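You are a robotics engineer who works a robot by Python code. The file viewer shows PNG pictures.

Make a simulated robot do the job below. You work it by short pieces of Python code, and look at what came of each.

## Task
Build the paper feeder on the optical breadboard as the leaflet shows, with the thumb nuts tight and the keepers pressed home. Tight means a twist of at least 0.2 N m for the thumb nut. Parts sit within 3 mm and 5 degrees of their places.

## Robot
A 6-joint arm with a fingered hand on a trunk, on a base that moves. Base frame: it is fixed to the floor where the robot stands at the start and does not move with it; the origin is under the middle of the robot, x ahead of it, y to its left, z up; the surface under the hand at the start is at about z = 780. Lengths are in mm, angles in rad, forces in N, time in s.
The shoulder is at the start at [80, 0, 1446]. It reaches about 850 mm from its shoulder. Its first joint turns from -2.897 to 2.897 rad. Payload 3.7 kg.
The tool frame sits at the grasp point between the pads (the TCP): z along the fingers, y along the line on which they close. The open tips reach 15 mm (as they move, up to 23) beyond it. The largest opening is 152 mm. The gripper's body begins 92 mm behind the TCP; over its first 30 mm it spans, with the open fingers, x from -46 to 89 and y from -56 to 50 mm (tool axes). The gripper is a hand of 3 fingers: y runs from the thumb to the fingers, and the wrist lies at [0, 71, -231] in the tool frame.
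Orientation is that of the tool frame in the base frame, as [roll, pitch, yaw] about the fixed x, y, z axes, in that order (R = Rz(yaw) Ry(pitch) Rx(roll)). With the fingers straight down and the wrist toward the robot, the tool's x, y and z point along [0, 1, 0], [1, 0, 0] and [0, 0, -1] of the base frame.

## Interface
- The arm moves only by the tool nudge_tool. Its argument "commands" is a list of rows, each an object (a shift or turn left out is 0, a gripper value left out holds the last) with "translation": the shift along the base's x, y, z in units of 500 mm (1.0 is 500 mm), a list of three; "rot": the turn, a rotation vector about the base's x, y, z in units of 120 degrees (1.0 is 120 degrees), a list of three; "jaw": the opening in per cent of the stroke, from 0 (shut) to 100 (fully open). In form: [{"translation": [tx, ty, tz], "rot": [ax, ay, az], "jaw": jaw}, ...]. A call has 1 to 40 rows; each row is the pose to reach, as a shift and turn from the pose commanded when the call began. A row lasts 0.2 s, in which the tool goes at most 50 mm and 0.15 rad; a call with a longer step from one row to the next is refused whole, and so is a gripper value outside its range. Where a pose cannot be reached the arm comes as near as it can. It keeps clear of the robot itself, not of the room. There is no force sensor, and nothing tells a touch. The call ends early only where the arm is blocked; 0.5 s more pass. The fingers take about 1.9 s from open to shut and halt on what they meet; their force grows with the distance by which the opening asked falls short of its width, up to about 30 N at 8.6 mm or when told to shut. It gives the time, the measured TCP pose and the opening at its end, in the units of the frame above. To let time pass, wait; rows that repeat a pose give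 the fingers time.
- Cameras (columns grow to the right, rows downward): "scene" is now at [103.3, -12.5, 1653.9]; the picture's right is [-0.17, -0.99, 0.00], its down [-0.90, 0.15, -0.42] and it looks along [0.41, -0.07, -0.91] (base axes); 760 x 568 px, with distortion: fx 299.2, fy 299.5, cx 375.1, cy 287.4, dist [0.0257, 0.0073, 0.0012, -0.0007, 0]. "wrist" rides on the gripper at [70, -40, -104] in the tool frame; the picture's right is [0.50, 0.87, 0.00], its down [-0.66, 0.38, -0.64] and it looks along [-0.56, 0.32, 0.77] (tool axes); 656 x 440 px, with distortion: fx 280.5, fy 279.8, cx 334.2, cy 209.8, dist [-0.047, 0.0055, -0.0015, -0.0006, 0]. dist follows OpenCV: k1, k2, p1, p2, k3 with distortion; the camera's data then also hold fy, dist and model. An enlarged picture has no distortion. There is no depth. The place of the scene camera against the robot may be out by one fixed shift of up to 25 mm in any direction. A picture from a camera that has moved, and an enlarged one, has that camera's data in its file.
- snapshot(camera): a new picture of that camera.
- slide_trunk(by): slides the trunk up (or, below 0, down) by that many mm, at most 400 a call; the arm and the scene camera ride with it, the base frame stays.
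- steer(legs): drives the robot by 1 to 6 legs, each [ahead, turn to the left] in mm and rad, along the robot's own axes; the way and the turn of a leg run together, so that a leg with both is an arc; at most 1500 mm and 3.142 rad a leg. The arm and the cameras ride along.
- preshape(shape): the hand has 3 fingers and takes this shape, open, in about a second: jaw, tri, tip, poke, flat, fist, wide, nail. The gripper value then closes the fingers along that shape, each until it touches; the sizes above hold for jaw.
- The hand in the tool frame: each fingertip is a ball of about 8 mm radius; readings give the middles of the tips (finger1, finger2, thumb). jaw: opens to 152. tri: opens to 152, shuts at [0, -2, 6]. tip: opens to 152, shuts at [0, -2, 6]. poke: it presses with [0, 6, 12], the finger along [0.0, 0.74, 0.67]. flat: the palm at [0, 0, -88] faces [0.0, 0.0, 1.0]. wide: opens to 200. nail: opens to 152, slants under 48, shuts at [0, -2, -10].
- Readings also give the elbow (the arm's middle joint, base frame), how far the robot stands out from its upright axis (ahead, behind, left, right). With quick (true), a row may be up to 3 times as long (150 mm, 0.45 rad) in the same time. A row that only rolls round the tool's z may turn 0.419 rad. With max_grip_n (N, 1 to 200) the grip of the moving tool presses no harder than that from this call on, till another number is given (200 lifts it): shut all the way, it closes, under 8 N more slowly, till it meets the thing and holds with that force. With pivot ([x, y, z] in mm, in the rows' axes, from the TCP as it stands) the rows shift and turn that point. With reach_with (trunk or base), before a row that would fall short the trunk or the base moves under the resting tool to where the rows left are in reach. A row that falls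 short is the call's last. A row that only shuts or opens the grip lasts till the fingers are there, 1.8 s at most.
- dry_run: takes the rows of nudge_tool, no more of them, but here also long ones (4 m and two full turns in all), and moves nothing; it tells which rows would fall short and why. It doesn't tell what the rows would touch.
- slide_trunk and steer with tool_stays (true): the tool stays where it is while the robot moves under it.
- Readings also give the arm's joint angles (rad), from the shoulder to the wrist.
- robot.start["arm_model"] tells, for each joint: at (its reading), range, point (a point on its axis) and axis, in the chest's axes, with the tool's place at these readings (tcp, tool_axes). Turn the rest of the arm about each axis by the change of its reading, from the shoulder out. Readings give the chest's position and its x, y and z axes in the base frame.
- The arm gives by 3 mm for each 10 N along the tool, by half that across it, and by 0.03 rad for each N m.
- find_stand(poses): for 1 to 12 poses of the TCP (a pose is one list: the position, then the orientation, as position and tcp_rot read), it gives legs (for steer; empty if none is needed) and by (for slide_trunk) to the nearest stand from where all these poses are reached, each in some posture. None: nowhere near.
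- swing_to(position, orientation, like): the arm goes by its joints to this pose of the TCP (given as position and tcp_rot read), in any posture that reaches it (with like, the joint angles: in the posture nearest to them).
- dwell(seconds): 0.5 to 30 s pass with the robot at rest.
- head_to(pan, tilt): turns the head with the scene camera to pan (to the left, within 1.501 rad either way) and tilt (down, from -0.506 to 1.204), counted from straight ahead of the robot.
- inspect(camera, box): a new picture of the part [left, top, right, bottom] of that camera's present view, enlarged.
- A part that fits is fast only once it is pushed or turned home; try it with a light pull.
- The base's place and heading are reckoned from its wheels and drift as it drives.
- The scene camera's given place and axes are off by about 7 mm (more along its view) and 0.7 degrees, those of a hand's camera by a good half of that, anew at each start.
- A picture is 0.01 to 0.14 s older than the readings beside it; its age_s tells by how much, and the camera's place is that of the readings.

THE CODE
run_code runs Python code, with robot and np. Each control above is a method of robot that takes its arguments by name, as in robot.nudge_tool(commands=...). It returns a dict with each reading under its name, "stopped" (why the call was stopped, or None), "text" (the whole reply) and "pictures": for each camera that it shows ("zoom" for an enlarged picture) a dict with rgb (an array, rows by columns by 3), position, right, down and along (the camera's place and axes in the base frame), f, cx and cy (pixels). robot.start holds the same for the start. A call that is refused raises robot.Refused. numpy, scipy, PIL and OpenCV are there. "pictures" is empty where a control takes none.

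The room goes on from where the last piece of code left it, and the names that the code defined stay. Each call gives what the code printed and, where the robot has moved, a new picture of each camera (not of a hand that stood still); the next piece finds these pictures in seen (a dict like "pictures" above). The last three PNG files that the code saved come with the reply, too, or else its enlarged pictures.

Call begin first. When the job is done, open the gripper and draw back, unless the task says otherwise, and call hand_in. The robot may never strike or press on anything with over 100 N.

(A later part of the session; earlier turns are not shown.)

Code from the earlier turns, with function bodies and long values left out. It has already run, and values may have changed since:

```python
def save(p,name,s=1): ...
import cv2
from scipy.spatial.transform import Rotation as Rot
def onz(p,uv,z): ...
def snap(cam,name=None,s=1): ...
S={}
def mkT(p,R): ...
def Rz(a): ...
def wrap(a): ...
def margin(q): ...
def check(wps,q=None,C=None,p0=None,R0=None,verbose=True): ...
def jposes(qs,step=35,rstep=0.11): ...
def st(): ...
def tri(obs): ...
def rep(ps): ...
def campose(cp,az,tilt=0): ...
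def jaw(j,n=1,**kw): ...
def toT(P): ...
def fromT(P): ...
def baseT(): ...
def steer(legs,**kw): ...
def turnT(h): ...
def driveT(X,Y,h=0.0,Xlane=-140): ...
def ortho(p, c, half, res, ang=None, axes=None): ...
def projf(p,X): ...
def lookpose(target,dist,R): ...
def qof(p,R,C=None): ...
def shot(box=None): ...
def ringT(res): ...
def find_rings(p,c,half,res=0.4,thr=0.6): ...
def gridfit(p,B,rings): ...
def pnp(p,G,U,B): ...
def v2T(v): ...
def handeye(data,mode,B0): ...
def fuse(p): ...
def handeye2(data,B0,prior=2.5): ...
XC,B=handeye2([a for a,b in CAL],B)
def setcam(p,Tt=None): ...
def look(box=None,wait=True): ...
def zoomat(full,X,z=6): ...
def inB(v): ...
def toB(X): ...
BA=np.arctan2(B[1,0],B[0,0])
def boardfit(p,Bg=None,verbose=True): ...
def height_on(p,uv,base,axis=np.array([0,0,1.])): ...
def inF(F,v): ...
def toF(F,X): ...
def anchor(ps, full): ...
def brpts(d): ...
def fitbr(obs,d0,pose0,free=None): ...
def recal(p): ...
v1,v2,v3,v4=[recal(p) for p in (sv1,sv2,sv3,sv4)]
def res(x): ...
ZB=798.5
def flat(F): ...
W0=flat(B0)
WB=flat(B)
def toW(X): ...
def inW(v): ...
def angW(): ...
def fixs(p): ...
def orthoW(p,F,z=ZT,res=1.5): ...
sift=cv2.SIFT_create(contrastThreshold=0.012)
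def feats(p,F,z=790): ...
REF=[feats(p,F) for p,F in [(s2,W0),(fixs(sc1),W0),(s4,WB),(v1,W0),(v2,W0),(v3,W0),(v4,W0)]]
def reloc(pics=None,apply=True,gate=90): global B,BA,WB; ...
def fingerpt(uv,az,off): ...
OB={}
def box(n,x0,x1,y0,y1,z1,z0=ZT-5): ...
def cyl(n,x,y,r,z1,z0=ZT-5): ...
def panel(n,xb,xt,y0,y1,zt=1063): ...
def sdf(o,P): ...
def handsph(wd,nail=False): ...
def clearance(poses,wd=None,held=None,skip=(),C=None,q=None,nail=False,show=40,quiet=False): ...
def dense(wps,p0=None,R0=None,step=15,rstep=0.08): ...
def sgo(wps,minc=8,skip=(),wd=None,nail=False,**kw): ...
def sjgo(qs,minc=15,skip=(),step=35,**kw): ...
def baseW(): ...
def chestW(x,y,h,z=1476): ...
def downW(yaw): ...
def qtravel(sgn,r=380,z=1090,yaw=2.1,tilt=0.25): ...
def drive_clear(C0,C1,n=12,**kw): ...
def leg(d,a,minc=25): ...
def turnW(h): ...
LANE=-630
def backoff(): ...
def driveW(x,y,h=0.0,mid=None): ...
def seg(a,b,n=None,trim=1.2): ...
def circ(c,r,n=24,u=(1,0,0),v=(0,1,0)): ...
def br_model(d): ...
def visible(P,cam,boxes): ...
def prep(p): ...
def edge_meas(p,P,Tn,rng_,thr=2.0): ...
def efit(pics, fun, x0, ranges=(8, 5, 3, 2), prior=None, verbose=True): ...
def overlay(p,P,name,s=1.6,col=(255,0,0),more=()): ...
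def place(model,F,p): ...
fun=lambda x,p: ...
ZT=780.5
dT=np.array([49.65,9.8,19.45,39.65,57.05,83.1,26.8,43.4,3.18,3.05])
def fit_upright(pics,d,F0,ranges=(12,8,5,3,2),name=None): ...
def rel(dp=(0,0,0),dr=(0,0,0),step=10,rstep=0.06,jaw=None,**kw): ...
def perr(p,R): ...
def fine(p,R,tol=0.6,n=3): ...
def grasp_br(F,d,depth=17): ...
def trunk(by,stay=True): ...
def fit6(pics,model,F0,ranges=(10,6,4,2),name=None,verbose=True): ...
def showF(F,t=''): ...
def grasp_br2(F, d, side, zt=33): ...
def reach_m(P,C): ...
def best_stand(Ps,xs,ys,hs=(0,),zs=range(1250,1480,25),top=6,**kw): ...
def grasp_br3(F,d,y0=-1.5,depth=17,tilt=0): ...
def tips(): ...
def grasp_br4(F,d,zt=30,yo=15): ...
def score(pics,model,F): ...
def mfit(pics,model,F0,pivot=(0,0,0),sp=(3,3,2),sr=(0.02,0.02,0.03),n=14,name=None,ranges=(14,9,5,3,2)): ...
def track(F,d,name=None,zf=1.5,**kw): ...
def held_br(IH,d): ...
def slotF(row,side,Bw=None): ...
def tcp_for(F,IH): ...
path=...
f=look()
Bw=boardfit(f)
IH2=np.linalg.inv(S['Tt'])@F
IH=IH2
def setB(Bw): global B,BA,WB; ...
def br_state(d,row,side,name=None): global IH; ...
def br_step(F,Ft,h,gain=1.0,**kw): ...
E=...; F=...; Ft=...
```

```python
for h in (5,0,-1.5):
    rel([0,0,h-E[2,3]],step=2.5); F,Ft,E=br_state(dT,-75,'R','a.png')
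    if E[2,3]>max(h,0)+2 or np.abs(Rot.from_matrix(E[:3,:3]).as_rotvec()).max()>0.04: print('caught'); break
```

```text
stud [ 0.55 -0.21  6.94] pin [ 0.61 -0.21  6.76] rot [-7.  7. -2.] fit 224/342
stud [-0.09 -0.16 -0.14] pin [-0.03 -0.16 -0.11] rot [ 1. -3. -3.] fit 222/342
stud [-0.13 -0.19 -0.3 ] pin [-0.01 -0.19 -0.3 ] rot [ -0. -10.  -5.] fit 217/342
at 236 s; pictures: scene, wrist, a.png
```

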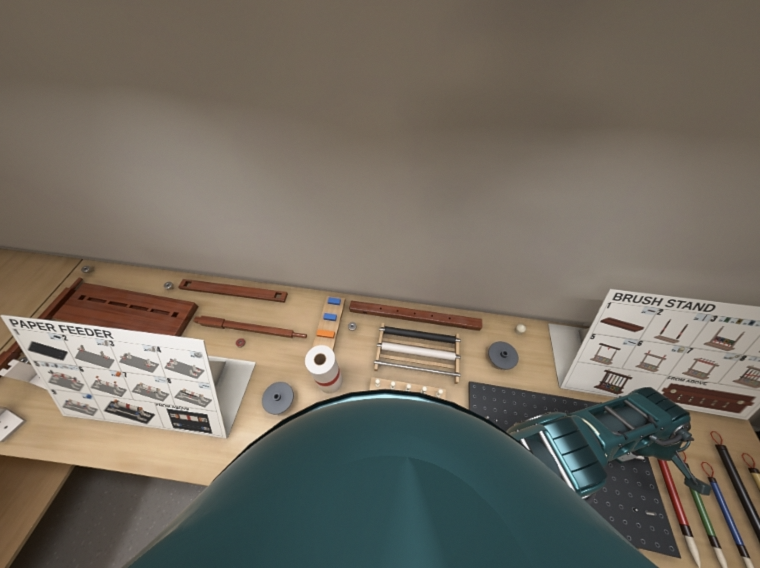

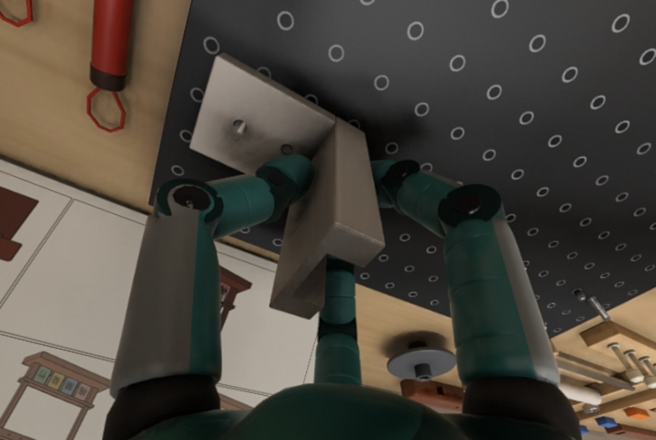

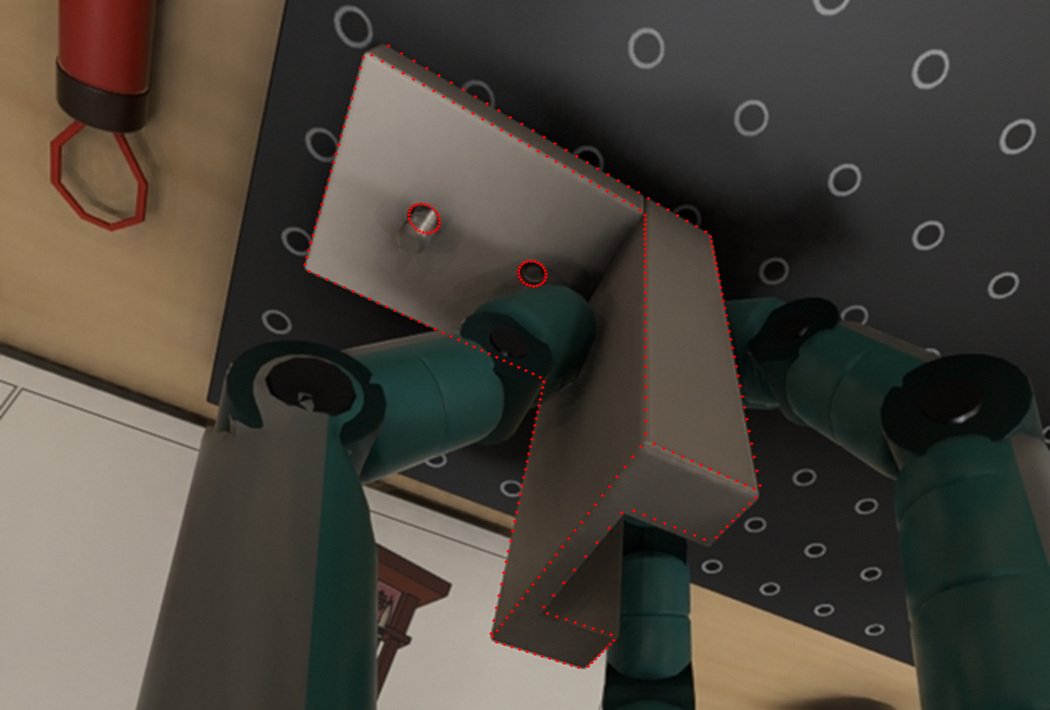

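```python
jaw(30); S['held']=None; rel([0,0,85],step=15); f=look(); Bw=boardfit(f); z=zoomat(f,inF(slotF(-75,'R',Bw),[0,30,40]),1.8); F=fit6([z],br_model(dT),slotF(-75,'R',Bw)); showF(np.linalg.inv(slotF(-75,'R',Bw))@F)
def add_br(n,row,side,d):
    s_=1 if side=='R' else -1; y0=-350 if side=='R' else -25
    box(n+'f',row-d[0]/2,row+d[0]/2,y0-s_*d[2],y0+s_*d[3],ZB+d[1]); box(n,row-d[0]/2,row+d[0]/2,y0+s_*d[3],y0+s_*d[4],ZB+d[5]); cyl(n+'s',row,y0,3,ZB+22)
add_br('TR',-75,'R',dT)
for n,uvs in [('tallB',[(197,233),(196,245)]),('shortB',[(252,219),(252,231)])]: print(n,[toF(W0,onz(v4,uv,ZT+10)).round() for uv in uvs])
Ps=[(inW([-248,1155,z]),downW(np.pi/2)) for z in (816,900)]
o=best_stand(Ps,[-750,-700,-650,-600,-550,-500],[800,850,900,950],top=5,wd=50)
```

```text
board: n 75 rms 0.07 shift [-0.05 -0.36 -1.17] rot [ 0.46  0.73 -0.62]
efit n 331 inl 301 med 0.21
 pos [-0.41  0.05  0.49] rot mrad [ 1.31 -9.15 -7.5 ]
tallB [array([-254., 1146.,  790.]), array([-261., 1123.,  790.])]
shortB [array([-144., 1138.,  790.]), array([-150., 1114.,  790.])]
[   0.03 -650.    950.      0.   1475.  ] [-0.71  0.57  0.48 -0.51 -1.55 -0.72]
clear: tallB -25(th0@0), table 20(f10@0), shortB 23(f22@0)
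[  -0.02 -700.    950.      0.   1425.  ] [-0.64  0.63  0.59 -0.55 -1.66 -0.86]
clear: tallB -25(th0@0), table 20(f10@0), shortB 23(f22@0)
[  -0.03 -750.    950.      0.   1375.  ] [-0.58  0.77  0.51 -0.57 -1.69 -0.94]
clear: tallB -25(th0@0), table 20(f10@0), shortB 23(f22@0)
[  -0.05 -600.    900.      0.   1475.  ] [-0.87  0.58  0.47 -0.43 -1.61 -0.59]
clear: tallB -25(th0@0), table 20(f10@0), shortB 23(f22@0)
[  -0.06 -650.    950.      0.   1450.  ] [-0.71  0.47  0.78 -0.52 -1.73 -0.82]
clear: tallB -25(th0@0), table 20(f10@0), shortB 23(f22@0)
at 240 s; pictures: scene, wrist, 367_zoom.png
```

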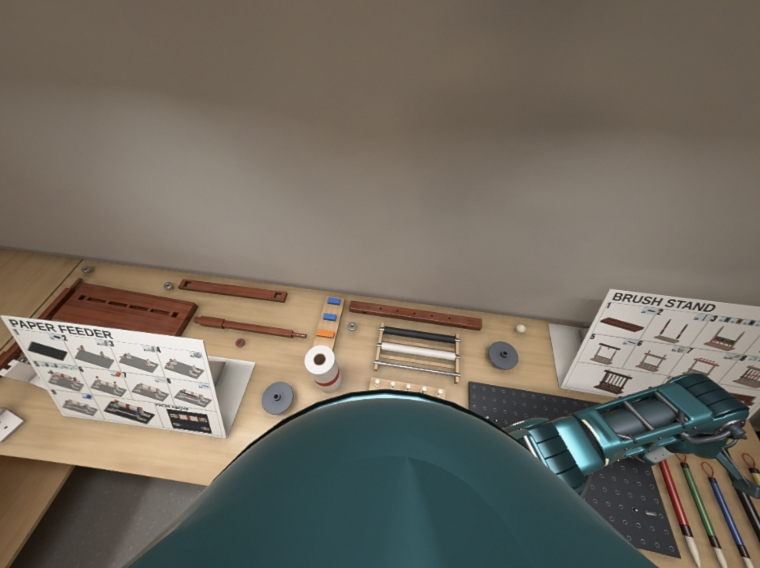

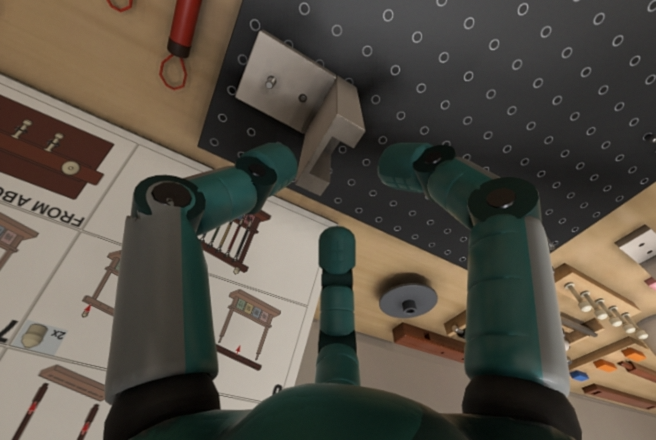

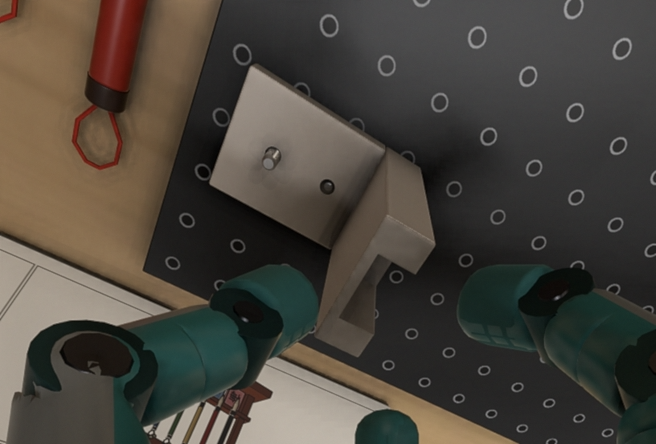

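```python
box('tallB',-285,-215,1100,1190,865); box('shortB',-170,-112,1092,1178,853)
Ps=[(inW([-245,1176,z]),downW(1.28)) for z in (816,880)]
o=best_stand(Ps,[-700,-660,-620,-580,-540],[940,990],hs=(np.pi/2,),top=4,wd=50)
Ps=[(inW([-137,1168,z]),downW(1.32)) for z in (810,870)]
o=best_stand(Ps,[-620,-580,-540,-500,-470],[940,990],hs=(np.pi/2,),top=4,wd=50)
```

```text
[   0.05 -660.    990.      1.57 1425.  ] [ 1.19  0.68  0.48 -0.53 -1.64 -0.81]
clear: tallB -39(th0@0), shortB 12(f22@0), table 20(f10@0)
[   0.03 -580.    990.      1.57 1475.  ] [ 1.12  0.4   0.8  -0.5  -1.7  -0.76]
clear: tallB -39(th0@0), shortB 12(f22@0), table 20(f10@0)
[   0.03 -620.    990.      1.57 1450.  ] [ 1.16  0.52  0.7  -0.52 -1.7  -0.8 ]
clear: tallB -39(th0@0), shortB 12(f22@0), table 20(f10@0)
[   0.03 -580.    940.      1.57 1475.  ] [ 1.01  0.54  0.55 -0.44 -1.64 -0.62]
clear: tallB -39(th0@0), shortB 12(f22@0), table 20(f10@0)
[   0.15 -500.    990.      1.57 1475.  ] [ 1.16  0.54  0.52 -0.53 -1.54 -0.76]
clear: shortB -33(th0@0), table 14(f10@0), tallB 30(f12@0)
[   0.08 -470.    990.      1.57 1475.  ] [ 1.13  0.38  0.81 -0.52 -1.67 -0.8 ]
clear: shortB -33(th0@0), table 14(f10@0), tallB 30(f12@0)
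[   0.07 -470.    940.      1.57 1475.  ] [ 1.02  0.51  0.57 -0.46 -1.62 -0.66]
clear: shortB -33(th0@0), table 14(f10@0), tallB 30(f12@0)
[   0.06 -540.    990.      1.57 1425.  ] [ 1.19  0.58  0.66 -0.55 -1.68 -0.88]
clear: shortB -33(th0@0), table 14(f10@0), tallB 30(f12@0)
at 240 s; pictures: none, as the robot has not moved
```

```python
def trunk_to(z,stay=True):
    d=z-S['C'][2,3]
    if abs(d)>3: trunk(min(d,S['r']['trunk travel left (down, up)'][1]-1),stay)
def fold(sgn=None,up=None):
    if up: sgo([(S['p']+[0,0,up],S['R'])],minc=0)
    trunk_to(1476,False)
    cur=1 if S['q'][6]<0 else -1; sgn=cur if sgn is None else sgn
    if sgn==cur: sjgo([qtravel(sgn)])
    else: sjgo([np.array([0,0.1,0,2.1,0,-1.35,0]),qtravel(sgn)])
sgo([(S['p']+[0,0,60],S['R'])],minc=0); trunk_to(1476,False); st()
backoff(); fold(1); turnW(np.pi/2); reloc(); b=baseW(); print(b)
turnW(np.arctan2(900-b[1],-625-b[0])); leg(880-b[1],0); reloc(); print(baseW())
```

```text
clear: TR 35(f20@0)
p [ 224.6 -763.1 1046.9] z [-0.02 -0.01 -1.  ] yawY 1.284 w 45.8 q [ 1.28  0.61  1.32 -0.31 -1.29 -2.71] base [  95.   -207.2    -0.13] chest z 1477 t 241.8
clear: 
reloc: 293 of 1082, turn -0.0202, shift [  8.59 -12.68] at [-82. 471.] spread [130. 275.]
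[-613.88  163.02    1.58]
Traceback (most recent call last):
  File "code67", line 12, in <module>
    turnW(np.arctan2(900-b[1],-625-b[0])); leg(880-b[1],0); reloc(); print(baseW())
                                                            ~~~~~^^
  File "code41", line 14, in reloc
    xy,d=feats(p,WB)
         ~~~~~^^^^^^
  File "code41", line 7, in feats
    ok=(xy[:,0]>-320)&(xy[:,0]<240); return xy[ok],d[ok]
        ~~^^^^^
IndexError: too many indices for array: array is 1-dimensional, but 2 were indexed
at 259 s; pictures: scene, wrist
```

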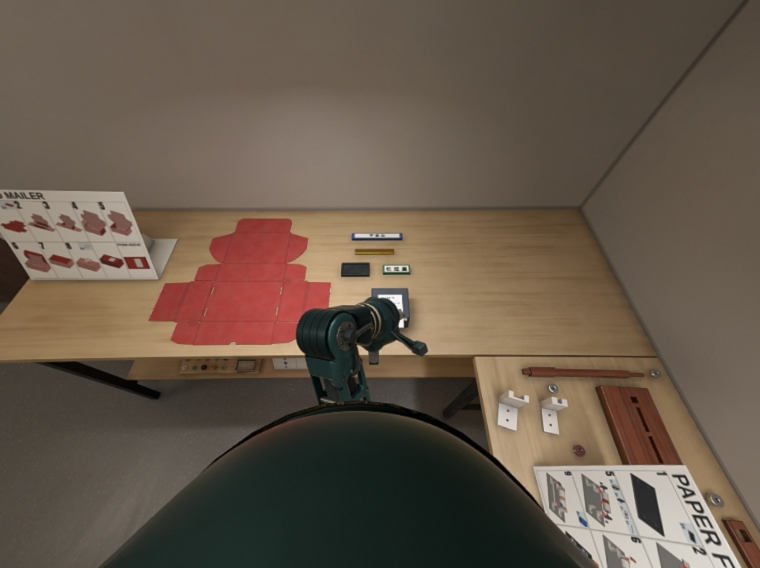

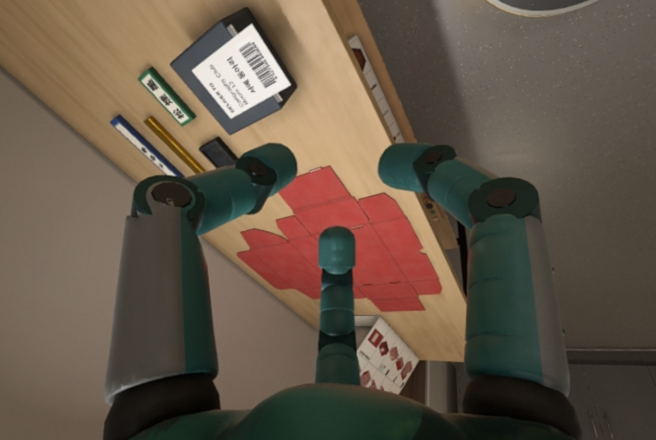

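```python
def feats(p,F,z=790):
    im,P,uv=orthoW(p,F,z,1.5); g=cv2.cvtColor(im,cv2.COLOR_RGB2GRAY)
    hsv=cv2.cvtColor(im,cv2.COLOR_RGB2HSV); teal=((hsv[...,0]>70)&(hsv[...,0]<100)&(hsv[...,1]>60))|(im.sum(2)==0)
    m=(cv2.dilate(teal.astype(np.uint8),np.ones((9,9)))==0).astype(np.uint8)
    k,d=sift.detectAndCompute(g,m)
    if len(k)==0: return np.zeros((0,2)),np.zeros((0,128),np.float32)
    xy=np.array([[290-1.5*a.pt[1],1330-1.5*a.pt[0]] for a in k])
    ok=(xy[:,0]>-320)&(xy[:,0]<240); return xy[ok],d[ok]
sc=fixs(seen['scene']); 
def corner_report(sc,pts):
    for n,uv,z in pts: print(n,toW(onz(sc,uv,z)).round())
corner_report(sc,[('corner',(474,357),ZT),('backcorner',(658,357),ZT),('edge',(491,450),ZT),('d2edge',(200,358),ZT),('nut1',(655,373),792),('nut2',(714,499),792),('nut4',(552,388),792),('bear2',(579,451),788)])
reloc([sc]); print(baseW())
corner_report(sc,[('corner',(474,357),ZT),('backcorner',(658,357),ZT),('edge',(491,450),ZT),('d2edge',(200,358),ZT),('nut1',(655,373),792),('nut2',(714,499),792),('nut4',(552,388),792),('bear2',(579,451),788)])
print([toF(W0,onz(v4,uv,792)).round() for uv in [(385,122),(434,246),(258,183),(290,249)]])
```

```text
corner [-317. 1280.  780.]
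backcorner [ 233. 1289.  780.]
edge [-316. 1030.  780.]
d2edge [-1163.  1274.   780.]
nut1 [ 190. 1237.  792.]
nut2 [171. 948. 792.]
nut4 [-115. 1188.  792.]
bear2 [ -94. 1032.  788.]
reloc: 49 of 277, turn 0.0070, shift [ -0.67 -21.36] at [ -63. 1139.] spread [197. 104.]
[-614.05  873.65    1.56]
corner [-315. 1303.  780.]
backcorner [ 235. 1308.  780.]
edge [-316. 1053.  780.]
d2edge [-1161.  1303.   780.]
nut1 [ 192. 1256.  792.]
nut2 [171. 967. 792.]
nut4 [-114. 1209.  792.]
bear2 [ -94. 1054.  788.]
[array([ 192., 1255.,  792.]), array([173., 966., 792.]), array([-112., 1208.,  792.]), array([ -90., 1054.,  792.])]
at 259 s; pictures: none, as the robot has not moved
```

```python
OB['d2box']=('b',mkT([-560,1420,830],np.eye(3)),np.array([60,60,50])); REF.append(feats(sc,WB))
leg(100,0); reloc([fixs(snap('scene'))]); print(baseW()); jaw(40)
P1=(inW([-255,1170,1000]),downW(2.3)); P2=(inW([-255,1165,915]),downW(1.7)); check([P1,P2]); sgo([P1,P2])
F0=WB@mkT([-261,1123,ZT],Rz(1.28-np.pi/2)); f=look(); z=zoomat(f,inF(F0,[0,30,40]),1.8)
F=mfit([z],br_model(dT),F0,pivot=(0,30,0),sp=(5,5,0.5),sr=(0.002,0.002,0.05),n=20); FtB=fit_upright([z],dT,F,ranges=(5,3,2),name='a.png')
```

```text
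reloc: 106 of 345, turn 0.0008, shift [ 0.17 -3.87] at [ -51. 1186.] spread [166.  70.]
[-614.22  973.58    1.57]
wp [ 473.  653. 1000.] q [ 1.07  0.2   1.81 -0.69 -1.77 -2.03] marg 0.07 elbow [ 197.  667. 1150.] wrist [ 443.  717. 1231.]
wp [471. 648. 915.] q [ 1.09  0.29  1.36 -0.68 -1.86 -1.35] marg 0.15 elbow [ 224.  670. 1160.] wrist [ 483.  718. 1146.]
margin 0.07 jump 0.06
clear: tallB 36(f20@35)
mfit 317/367 tries 10
efit n 363 inl 338 med 0.20
pose W [-250.61 1130.53  779.12] yaw -0.2965
at 266 s; pictures: scene, wrist, a.png
```

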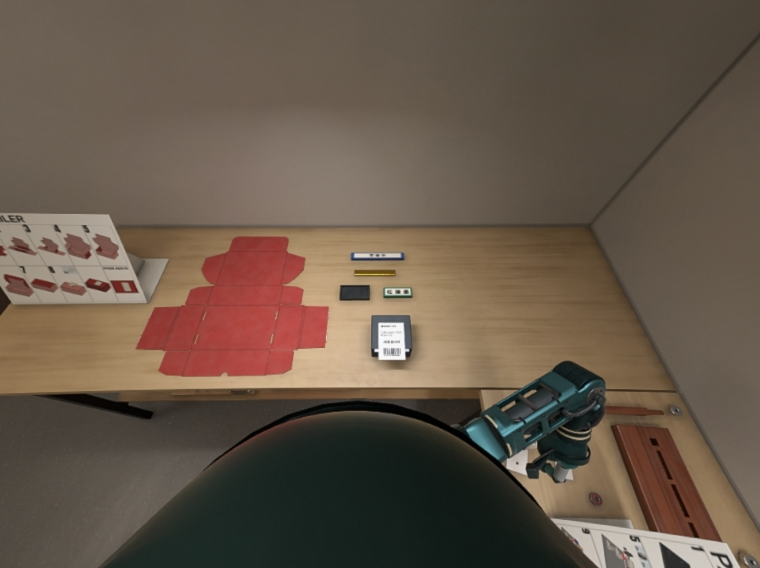

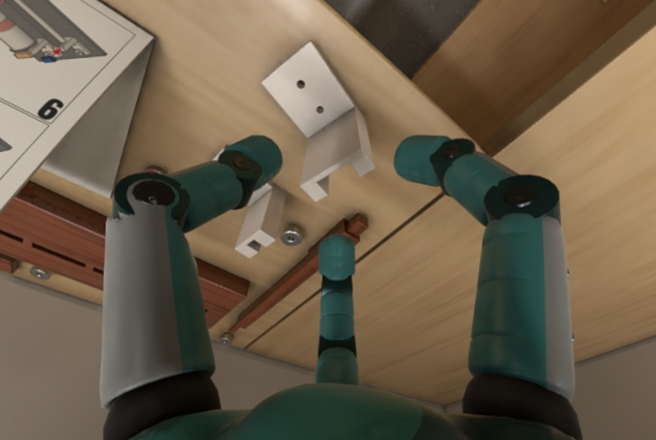

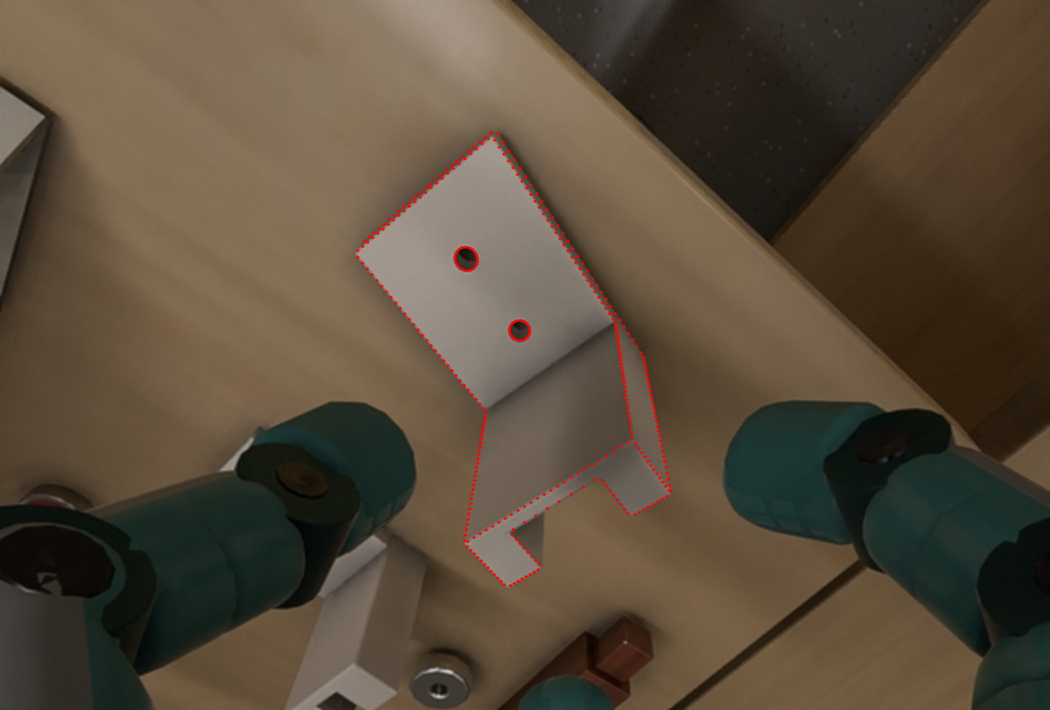

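```python
def best_z(Ps,lo=1150):
    out=[]
    for z in range(1476,lo,-6):
        C=S['C'].copy(); C[2,3]=z; out.append((min(reach_m(P,C)[0] for P in Ps),z))
    m,z=max(out); print('trunk best',z,round(m,2)); return z
G=grasp_br4(FtB,dT); H=(G[0]+[0,0,78],G[1]); zc=best_z([G,H]); trunk_to(zc); check([H,G]); clearance(dense([H,G]))
sgo([H],skip=['tallB']); f=look(); z=zoomat(f,inF(FtB,[0,30,40]),1.6); F=fit_upright([z],dT,FtB); assert np.linalg.norm(F[:3,3]-FtB[:3,3])<4 and score([z],br_model(dT),F)[0]>170; FtB=F; G=grasp_br4(FtB,dT)
dp,dr=perr(*G); rel([dp[0],dp[1],0],dr); rel([0,0,dp[2]]); f=fine(*G,n=1); z=zoomat(f,inF(FtB,[0,30,40]),1.4); FtB=fit_upright([z],dT,FtB,name='a.png'); print(perr(*grasp_br4(FtB,dT)))
```

```text
trunk best 1452 -0.01
wp [496. 659. 893.] q [ 1.11  0.47  1.08 -0.54 -2.01 -0.93] marg -0.00 elbow [ 278.  676. 1164.] wrist [ 536.  718. 1124.]
wp [496. 659. 815.] q [ 1.11  0.64  0.44 -0.49 -1.6  -0.7 ] marg 0.05 elbow [ 325.  684. 1201.] wrist [ 536.  718. 1046.]
margin -0.00 jump 0.20
clear: tallB -44(th1@11), shortB 9(f22@11), table 19(f10@11)
clear: shortB 38(f20@5)
efit n 340 inl 328 med 0.16
pose W [-251.36 1129.64  779.41] yaw -0.3001
fine 1 [ 0.75 -0.89  0.2 ] [ 0.05 -1.9   2.6 ]
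efit n 306 inl 282 med 0.31
pose W [-251.53 1130.41  779.85] yaw -0.2991
(array([ 0.77, -0.08,  0.63]), array([ 0., -0.,  0.]))
at 273 s; pictures: scene, wrist, a.png
```

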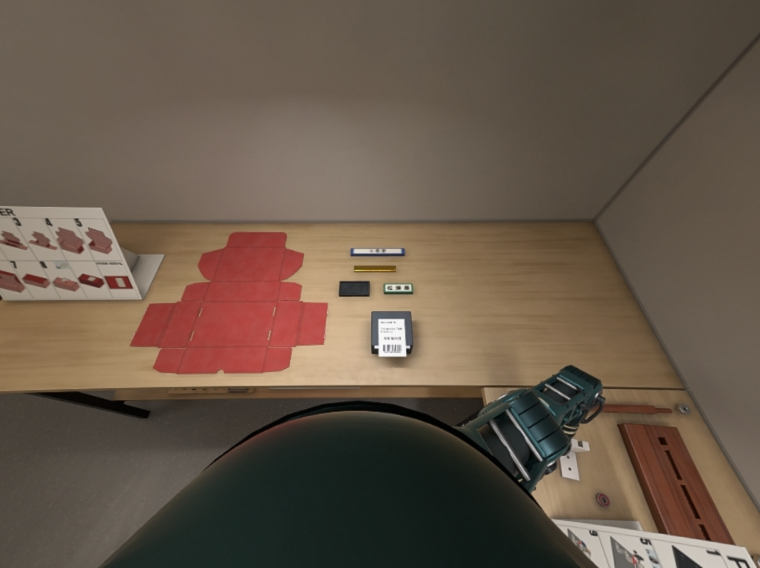

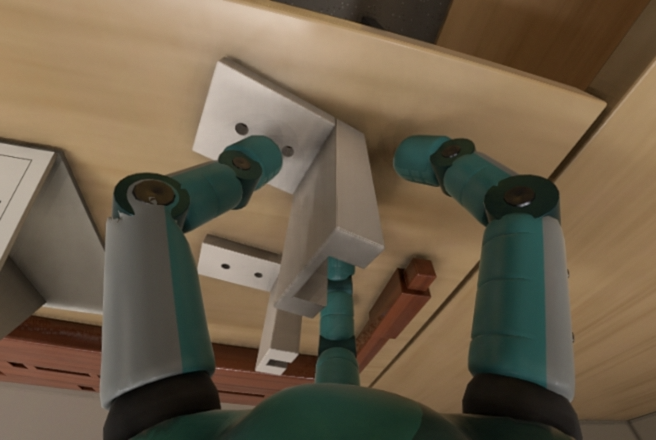

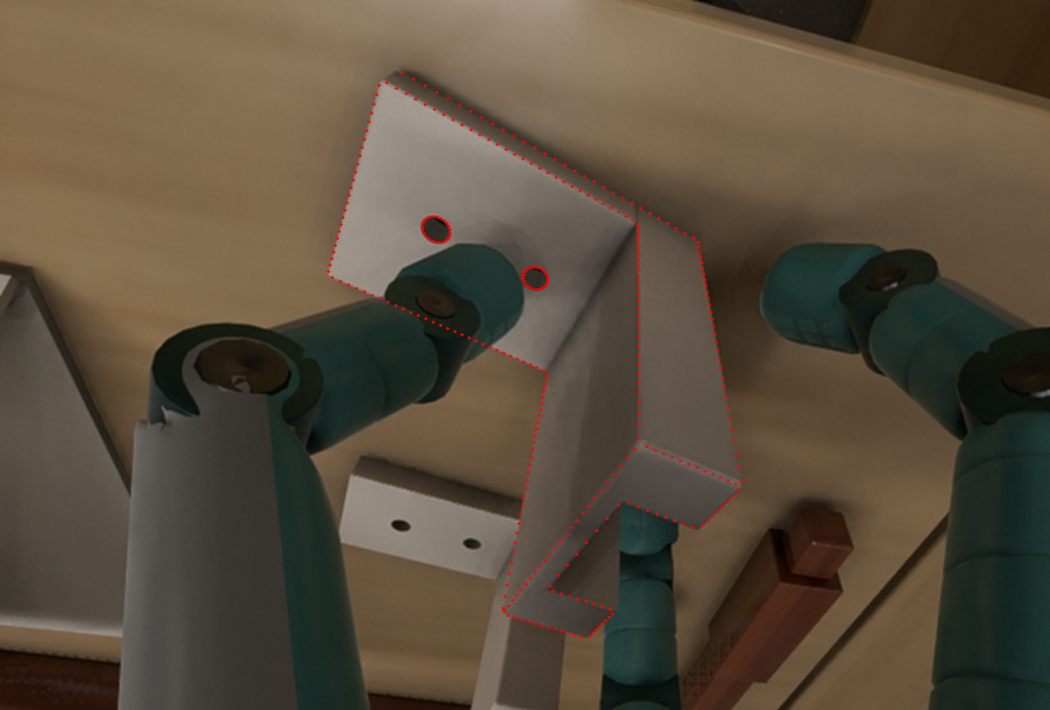

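```python
def close_br(F,d,pre=20):
    global IH
    for j,N in ((pre,10),(0,10),(0,20)): jaw(j,max_grip_n=N); tips()
    F2=track(F,d,n=6); showF(np.linalg.inv(F)@F2,'moved'); IH=np.linalg.inv(S['Tt'])@F2
    rel([0,0,10],step=4); rel([0,0,15]); tips(); look(); F2=track(S['Tt']@IH,d,'a.png',n=6); IH2=np.linalg.inv(S['Tt'])@F2; showF(np.linalg.inv(IH)@IH2,'slip'); IH=IH2; print('z axis',F2[:3,2].round(3))
    S['held']=held_br(IH,d)
close_br(FtB,dT); OB.pop('tallB')
```

```text
29.7 [[19.5, 10.8, 5.5], [-17.9, 10.8, 5.8], [0.8, -21.8, 6.0]]
27.5 [[15.3, 9.1, 3.9], [-13.3, 8.0, 3.8], [0.7, -20.4, 6.5]]
25.9 [[11.9, 6.9, 2.4], [-12.1, 6.9, 4.0], [0.0, -21.8, 5.7]]
mfit 229/342 tries 6
moved pos [-0.45 -1.28  0.04] rot mrad [ 16.27 -10.05  -3.78]
26.2 [[11.9, 6.9, 2.4], [-12.3, 6.7, 3.8], [0.0, -21.8, 5.7]]
mfit 235/342 tries 6
slip pos [-0.14  0.2  -0.07] rot mrad [ 2.6  -0.96 -2.56]
z axis [-0.02 -0.01  1.  ]
at 282 s; pictures: scene, wrist, a.png
```

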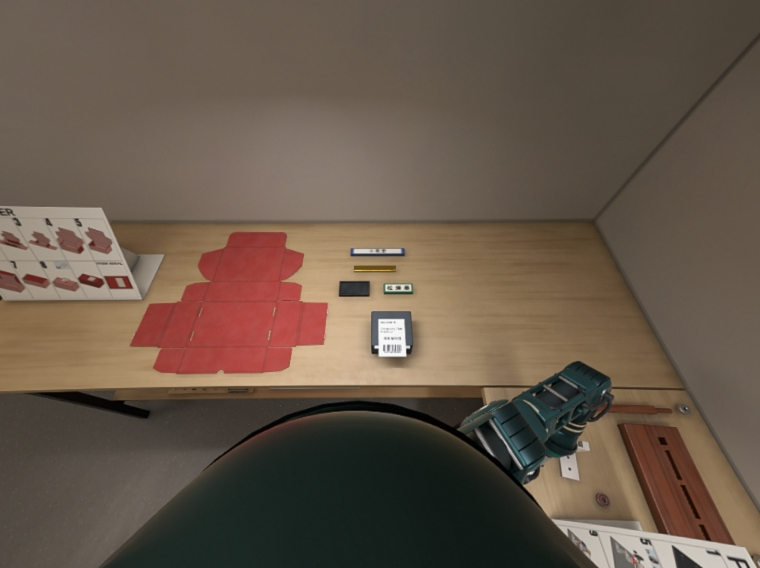

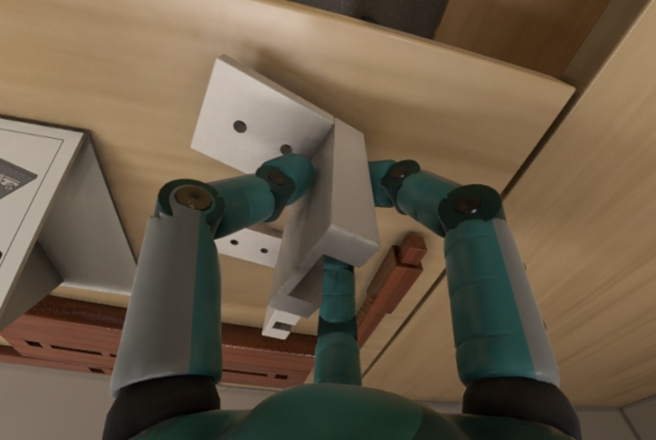

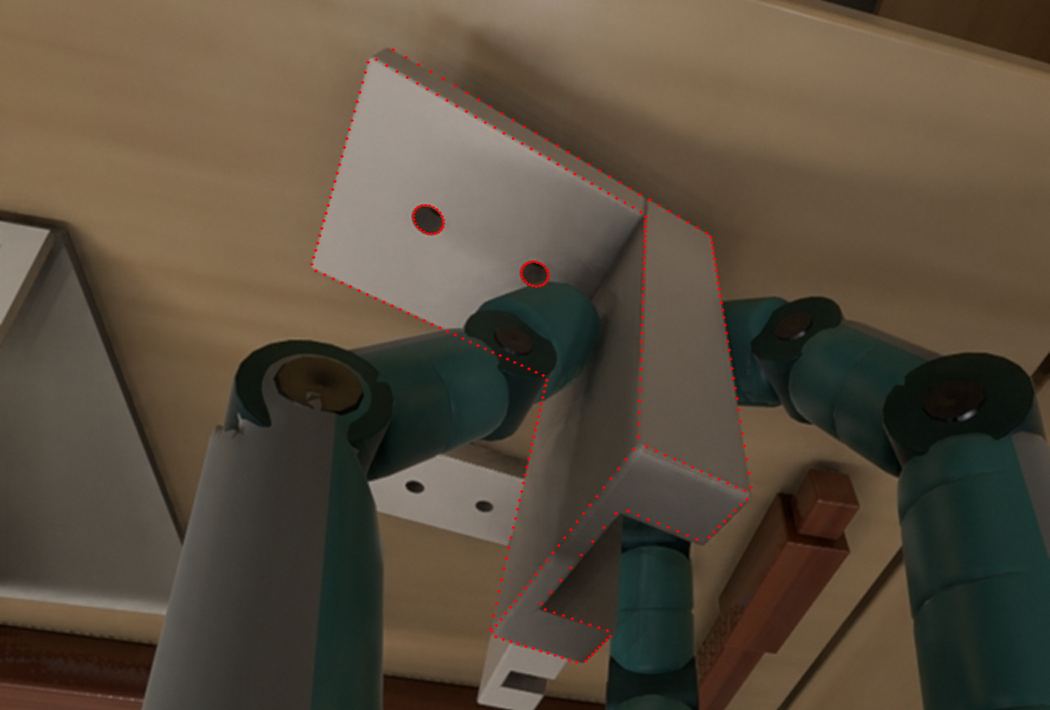

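```python
QM=np.array([0,0.5,0,1.35,0,-1.92,0])
def fold(sgn=None):
    trunk_to(1476,False)
    cur=1 if S['q'][6]<0 else -1; sgn=cur if sgn is None else sgn
    sjgo([qtravel(sgn)] if sgn==cur else [qtravel(cur),QM,qtravel(sgn)],step=28)
def lane_to(y):
    # drives along the lane, forward or backward, without turning round
    b=baseW(); d=np.array([LANE-b[0],y-b[1]]); h=np.arctan2(d[1],d[0]); L=np.linalg.norm(d)
    if abs(wrap(h-b[2]))>np.pi/2+0.3: h=wrap(h+np.pi); L=-L
    turnW(h); leg(L,0)
def face(x,y,h=0.0):
    turnW(h); reloc(); b=baseW(); hh=np.arctan2(y-b[1],x-b[0])
    if x-b[0]>100 and abs(hh-h)<0.2: turnW(hh)
    b=baseW()
    if abs(x-b[0])>8: leg((x-b[0])/np.cos(b[2]),0); reloc()
    print('base W',baseW())
trunk_to(1476,False); sgo([(S['p']+[0,0,30],downW(1.6)),(inW([-255,1170,1000]),downW(2.3))],step=25,rstep=0.08); fold(-1); 
Pp=tcp_for(slotF(-75,'L'),IH); o=best_stand([Pp,(Pp[0]+[0,0,70],Pp[1])],[-550,-500,-450],[-300,-250,-200,-150,-100],top=3,wd=30)
lane_to(-200); face(-500,-200)
```

```text
clear: shortB 36(f21@0)
clear: 
[   0.51 -550.   -300.      0.   1425.  ] [-0.35  0.39  1.09  0.7  -1.26  1.77]
clear: board 20(f20@0), table 36(f20@0)
[   0.51 -550.   -300.      0.   1450.  ] [-0.35  0.41  0.94  0.73 -1.17  1.68]
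clear: board 20(f20@0), table 36(f20@0)
[   0.47 -550.   -250.      0.   1475.  ] [-0.23  0.4   0.87  0.76 -1.18  1.53]
clear: board 20(f20@0), table 36(f20@0)
reloc: 544 of 1291, turn 0.0204, shift [ 5.32 63.6 ] at [-76. 189.] spread [151. 379.]
reloc: 882 of 1537, turn 0.0009, shift [-6.31  0.45] at [-62. 106.] spread [146. 435.]
base W [-498.99 -200.92   -0.  ]
at 317 s; pictures: scene, wrist
```

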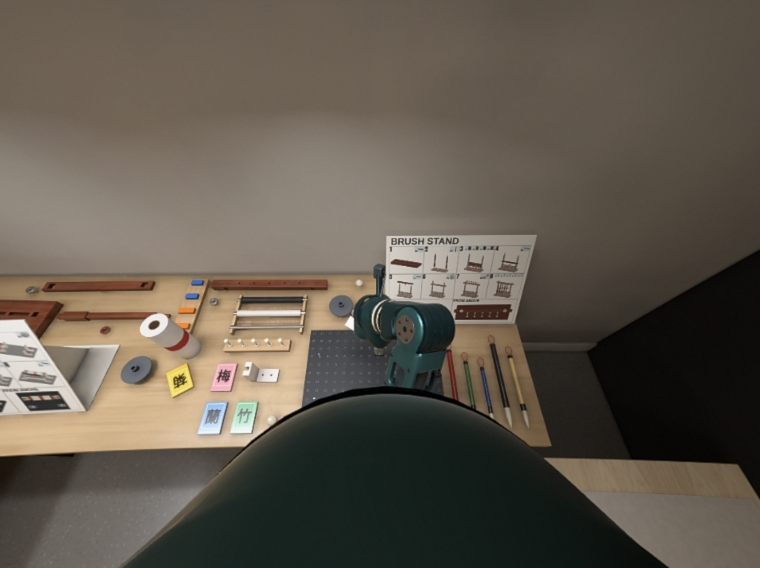

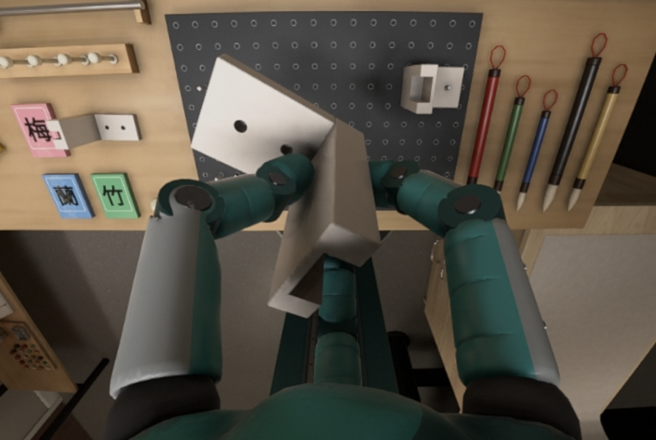

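```python
def br_hover(d,row,side):
    global IH
    f=look(); setB(boardfit(f)); F=track(S['Tt']@IH,d,n=4); IH2=np.linalg.inv(S['Tt'])@F; showF(np.linalg.inv(IH)@IH2,'slip'); IH=IH2
    Pp=tcp_for(slotF(row,side),IH); H=(Pp[0]+[0,0,60],Pp[1]); zc=best_z([Pp,H]); H2=(Pp[0]+[0,0,110],Pp[1])
    sgo([H2,H],step=28,rstep=0.09); trunk_to(zc)
    F,Ft,E=br_state(d,row,side); br_step(F,Ft,30)
    for i in range(5):
        F,Ft,E=br_state(d,row,side,'a.png')
        if np.hypot(E[0,3],E[1,3])<0.65 and np.abs(Rot.from_matrix(E[:3,:3]).as_rotvec()).max()<0.01 and E[2,3]<26.5: break
        br_step(F,Ft,25)
    return F,Ft,E
def br_down(d,row,side,F,Ft,E):
    for h in (18,12,5,0,-1.2):
        if h==18: br_step(F,Ft,h,step=2.5,gain=1.0)
        else: rel([0,0,h-E[2,3]],step=2.5)
        F,Ft,E=br_state(d,row,side,'a.png')
        if E[2,3]>max(h,0)+2.3 or np.abs(Rot.from_matrix(E[:3,:3]).as_rotvec()).max()>0.04: print('caught'); break
    return F,Ft,E
F,Ft,E=br_hover(dT,-75,'L')
```

```text
board: n 72 rms 0.07 shift [ 0.02 -1.53 -0.15] rot [-1.37  0.98  0.29]
mfit 218/342 tries 4
slip pos [-0.25  0.11 -0.1 ] rot mrad [-0.85 -4.95 -7.7 ]
trunk best 1422 0.29
clear: 
stud [ 3.88 -0.07 58.38] pin [ 3.88 -0.07 58.44] rot [ 3.  1. -0.] fit 229/342
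stud [ 0.85  0.15 29.19] pin [ 0.79  0.15 29.31] rot [ 5. -1.  2.] fit 226/342
stud [-0.2  -1.44 25.87] pin [-0.18 -1.44 25.62] rot [-10.   2.  -1.] fit 236/342
stud [-0.15  0.97 25.06] pin [-0.13  0.97 25.03] rot [-1.  2. -1.] fit 231/342
stud [-1.23  0.93 24.75] pin [-1.22  0.93 24.72] rot [-1.  2. -1.] fit 238/342
stud [ 0.7  -0.86 24.72] pin [ 0.68 -0.86 24.78] rot [ 2. -8.  1.] fit 235/342
at 330 s; pictures: scene, wrist, a.png
```

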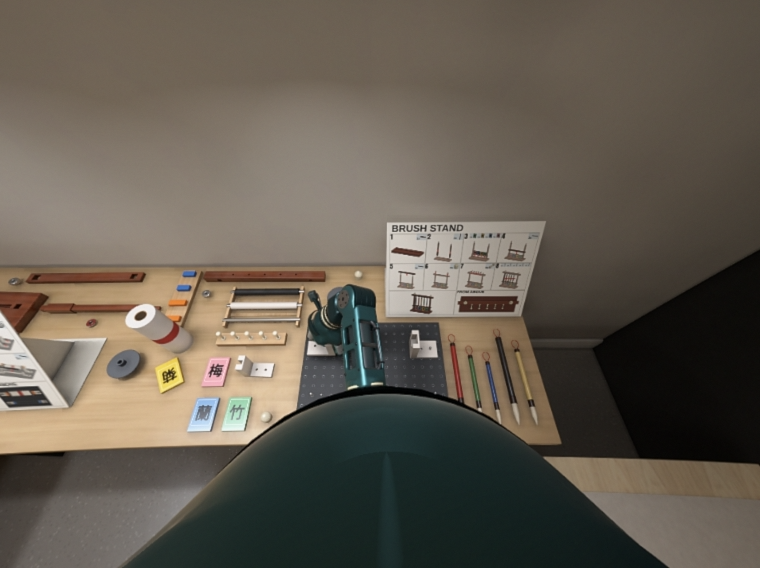

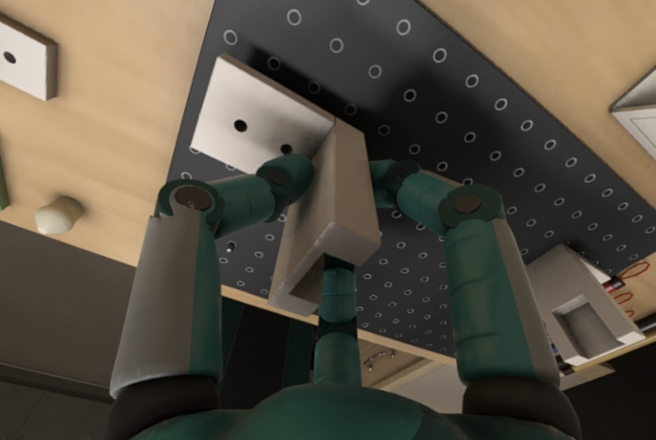

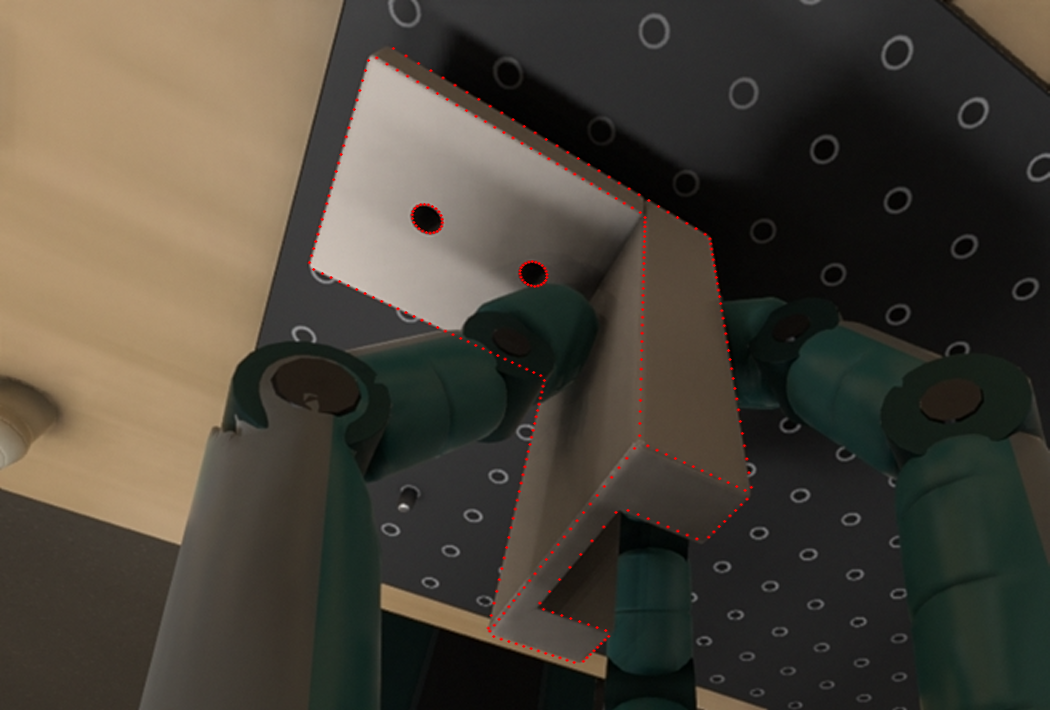

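```python
class Servo:
    # the arm lands with a fresh scatter after each call: average (seen error - sum of commands)
    def __init__(s): s.cum=np.zeros(6); s.o=[]
    def see(s,dp,dr): s.o.append(np.r_[dp,dr]+s.cum)      # dp,dr: the move still needed to reach the goal
    def move(s,off=(0,0,0),last=4,**kw):
        c=np.mean(s.o[-last:],0)+np.r_[off,0,0,0]-s.cum; s.cum+=c; return rel(c[:3],c[3:],**kw)
    def shift(s,d,**kw): s.cum+=np.r_[d,0,0,0]; return rel(d,**kw)
def need(F,Ft):
    T=Ft@np.linalg.inv(F)@S['Tt']; return perr(T[:3,3],T[:3,:3])
def br_insert(d,row,side):
    sv=Servo()
    for i in range(4):
        F,Ft,E=br_state(d,row,side); sv.see(*need(F,Ft)); sv.move([0,0,25.5] if i<3 else [0,0,18],step=2.5)
    for h in (18,12,5,0,-1.2):
        if h!=18: sv.move([0,0,h],step=2.5)
        F,Ft,E=br_state(d,row,side,'a.png')
        if E[2,3]>max(h,0)+2.5 or np.abs(Rot.from_matrix(E[:3,:3]).as_rotvec()).max()>0.04: print('caught'); break
    return F,Ft,E,sv
F,Ft,E,sv=br_insert(dT,-75,'L')
```

```text
stud [ 0.29  0.15 25.33] pin [ 0.31  0.15 25.34] rot [ 0.  1. -1.] fit 236/342
stud [ 0.08  0.15 25.5 ] pin [ 0.12  0.15 25.49] rot [-0.  8. -1.] fit 228/342
stud [ 0.08  0.13 25.48] pin [ 0.11  0.13 25.48] rot [ 0.  7. -1.] fit 233/342
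stud [-0.98  0.11 25.16] pin [-0.94  0.11 25.15] rot [-0.  7. -1.] fit 227/342
stud [-0.64 -0.07 17.6 ] pin [-0.66 -0.07 17.61] rot [ 0. -4.  1.] fit 237/342
stud [-0.6  -0.2  12.12] pin [-0.59 -0.2  12.07] rot [-2. -2. -0.] fit 233/342
stud [-0.07  0.52  5.36] pin [0.02 0.52 5.23] rot [-5. -1. -4.] fit 226/342
stud [ 0.29 -0.04 -0.08] pin [ 0.31 -0.04 -0.14] rot [-2. -4. -1.] fit 215/342
stud [ 0.29 -0.04 -0.09] pin [ 0.31 -0.04 -0.14] rot [-2. -7. -1.] fit 214/342
at 341 s; pictures: scene, wrist, a.png
```

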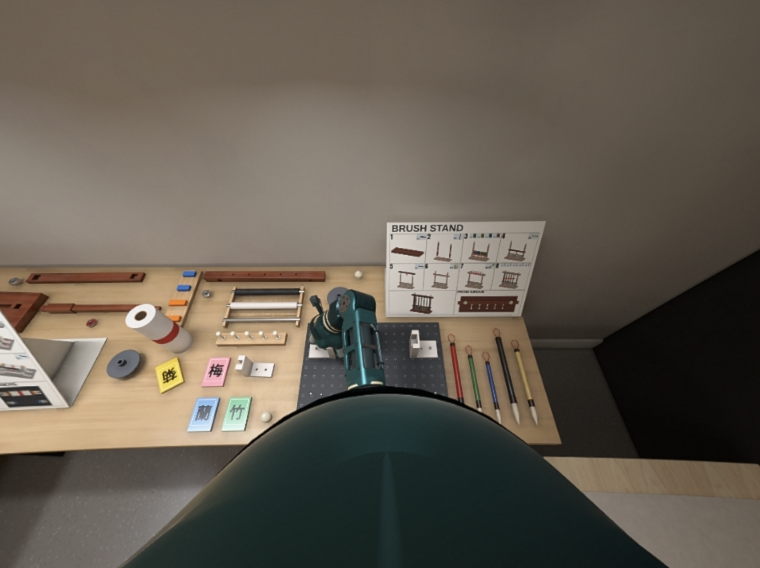

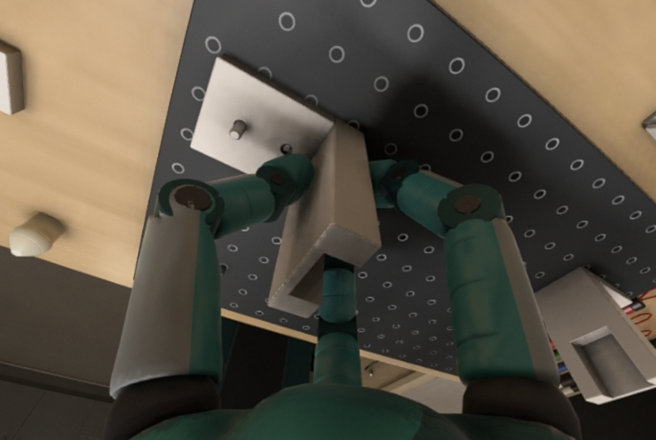

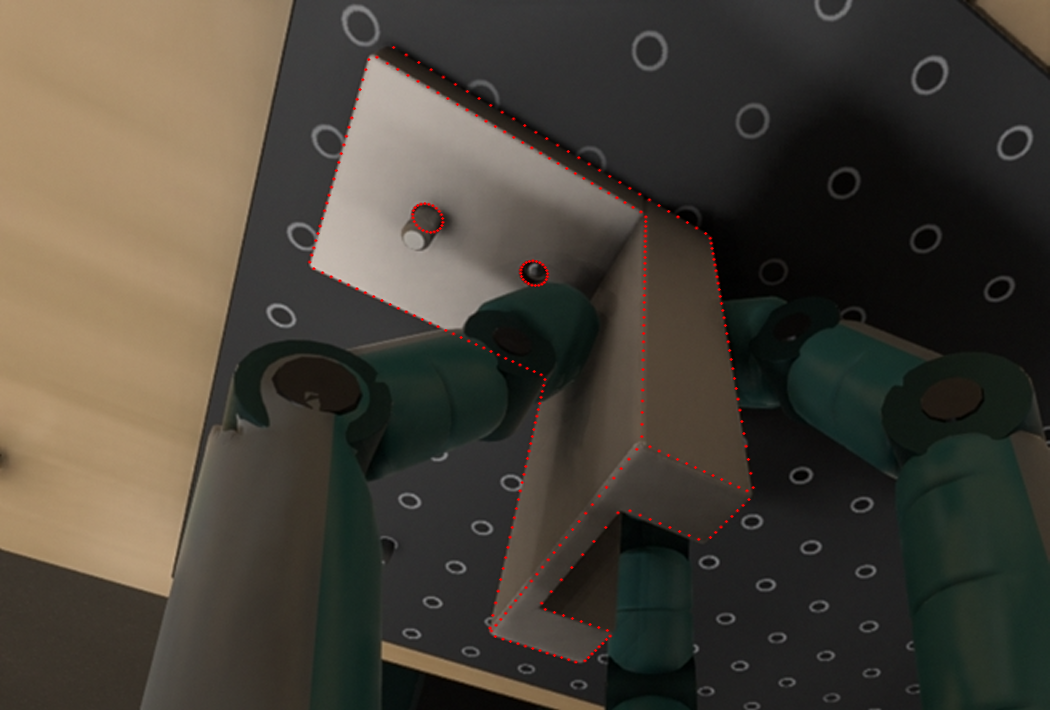

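```python
def br_release(n,row,side,d):
    jaw(30); S['held']=None; rel([0,0,d[5]+2],step=15); f=look(); Bw=boardfit(f); Ft=slotF(row,side,Bw); z=zoomat(f,inF(Ft,[0,30,40]),1.8); F=fit6([z],br_model(d),Ft); showF(np.linalg.inv(Ft)@F); add_br(n,row,side,d); save(z,'a.png')
br_release('TL',-75,'L',dT)
Ps=[(inW([-126,155,z]),downW(1.53)) for z in (816,885)]+[(inW([-200,-295,z]),downW(1.57)) for z in (834,900)]
o=best_stand(Ps,[-630,-580,-540,-500],[0,50,100,150,200],top=4,wd=50)
```

```text
board: n 92 rms 0.08 shift [ 0.02 -0.43  0.07] rot [-0.89 -0.03  0.12]
efit n 334 inl 311 med 0.22
 pos [ 0.3   0.06 -0.05] rot mrad [-0.68 -1.78  1.86]
[   0.2 -580.    50.     0.  1475. ] [-0.44  0.51  0.6  -0.61 -1.5  -0.93]
clear: shortA -30(th1@0), cards 9(f10@0), table 20(f10@0), pegs 20(f21@0), board 22(f10@2)
[   0.18 -630.    100.      0.   1425.  ] [-0.29  0.52  0.79 -0.65 -1.58 -1.16]
clear: shortA -30(th1@0), cards 9(f10@0), table 20(f10@0), pegs 20(f21@0), board 22(f10@2)
[   0.17 -500.    150.      0.   1475.  ] [-0.25  0.07  1.29 -0.66 -1.59 -1.21]
clear: shortA -30(th1@0), cards 9(f10@0), table 20(f10@0), pegs 20(f21@0), board 22(f10@2)
[   0.17 -540.    100.      0.   1475.  ] [-0.36  0.25  1.04 -0.63 -1.6  -1.09]
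clear: shortA -30(th1@0), cards 9(f10@0), table 20(f10@0), pegs 20(f21@0), board 22(f10@2)
at 345 s; pictures: scene, wrist, a.png
```

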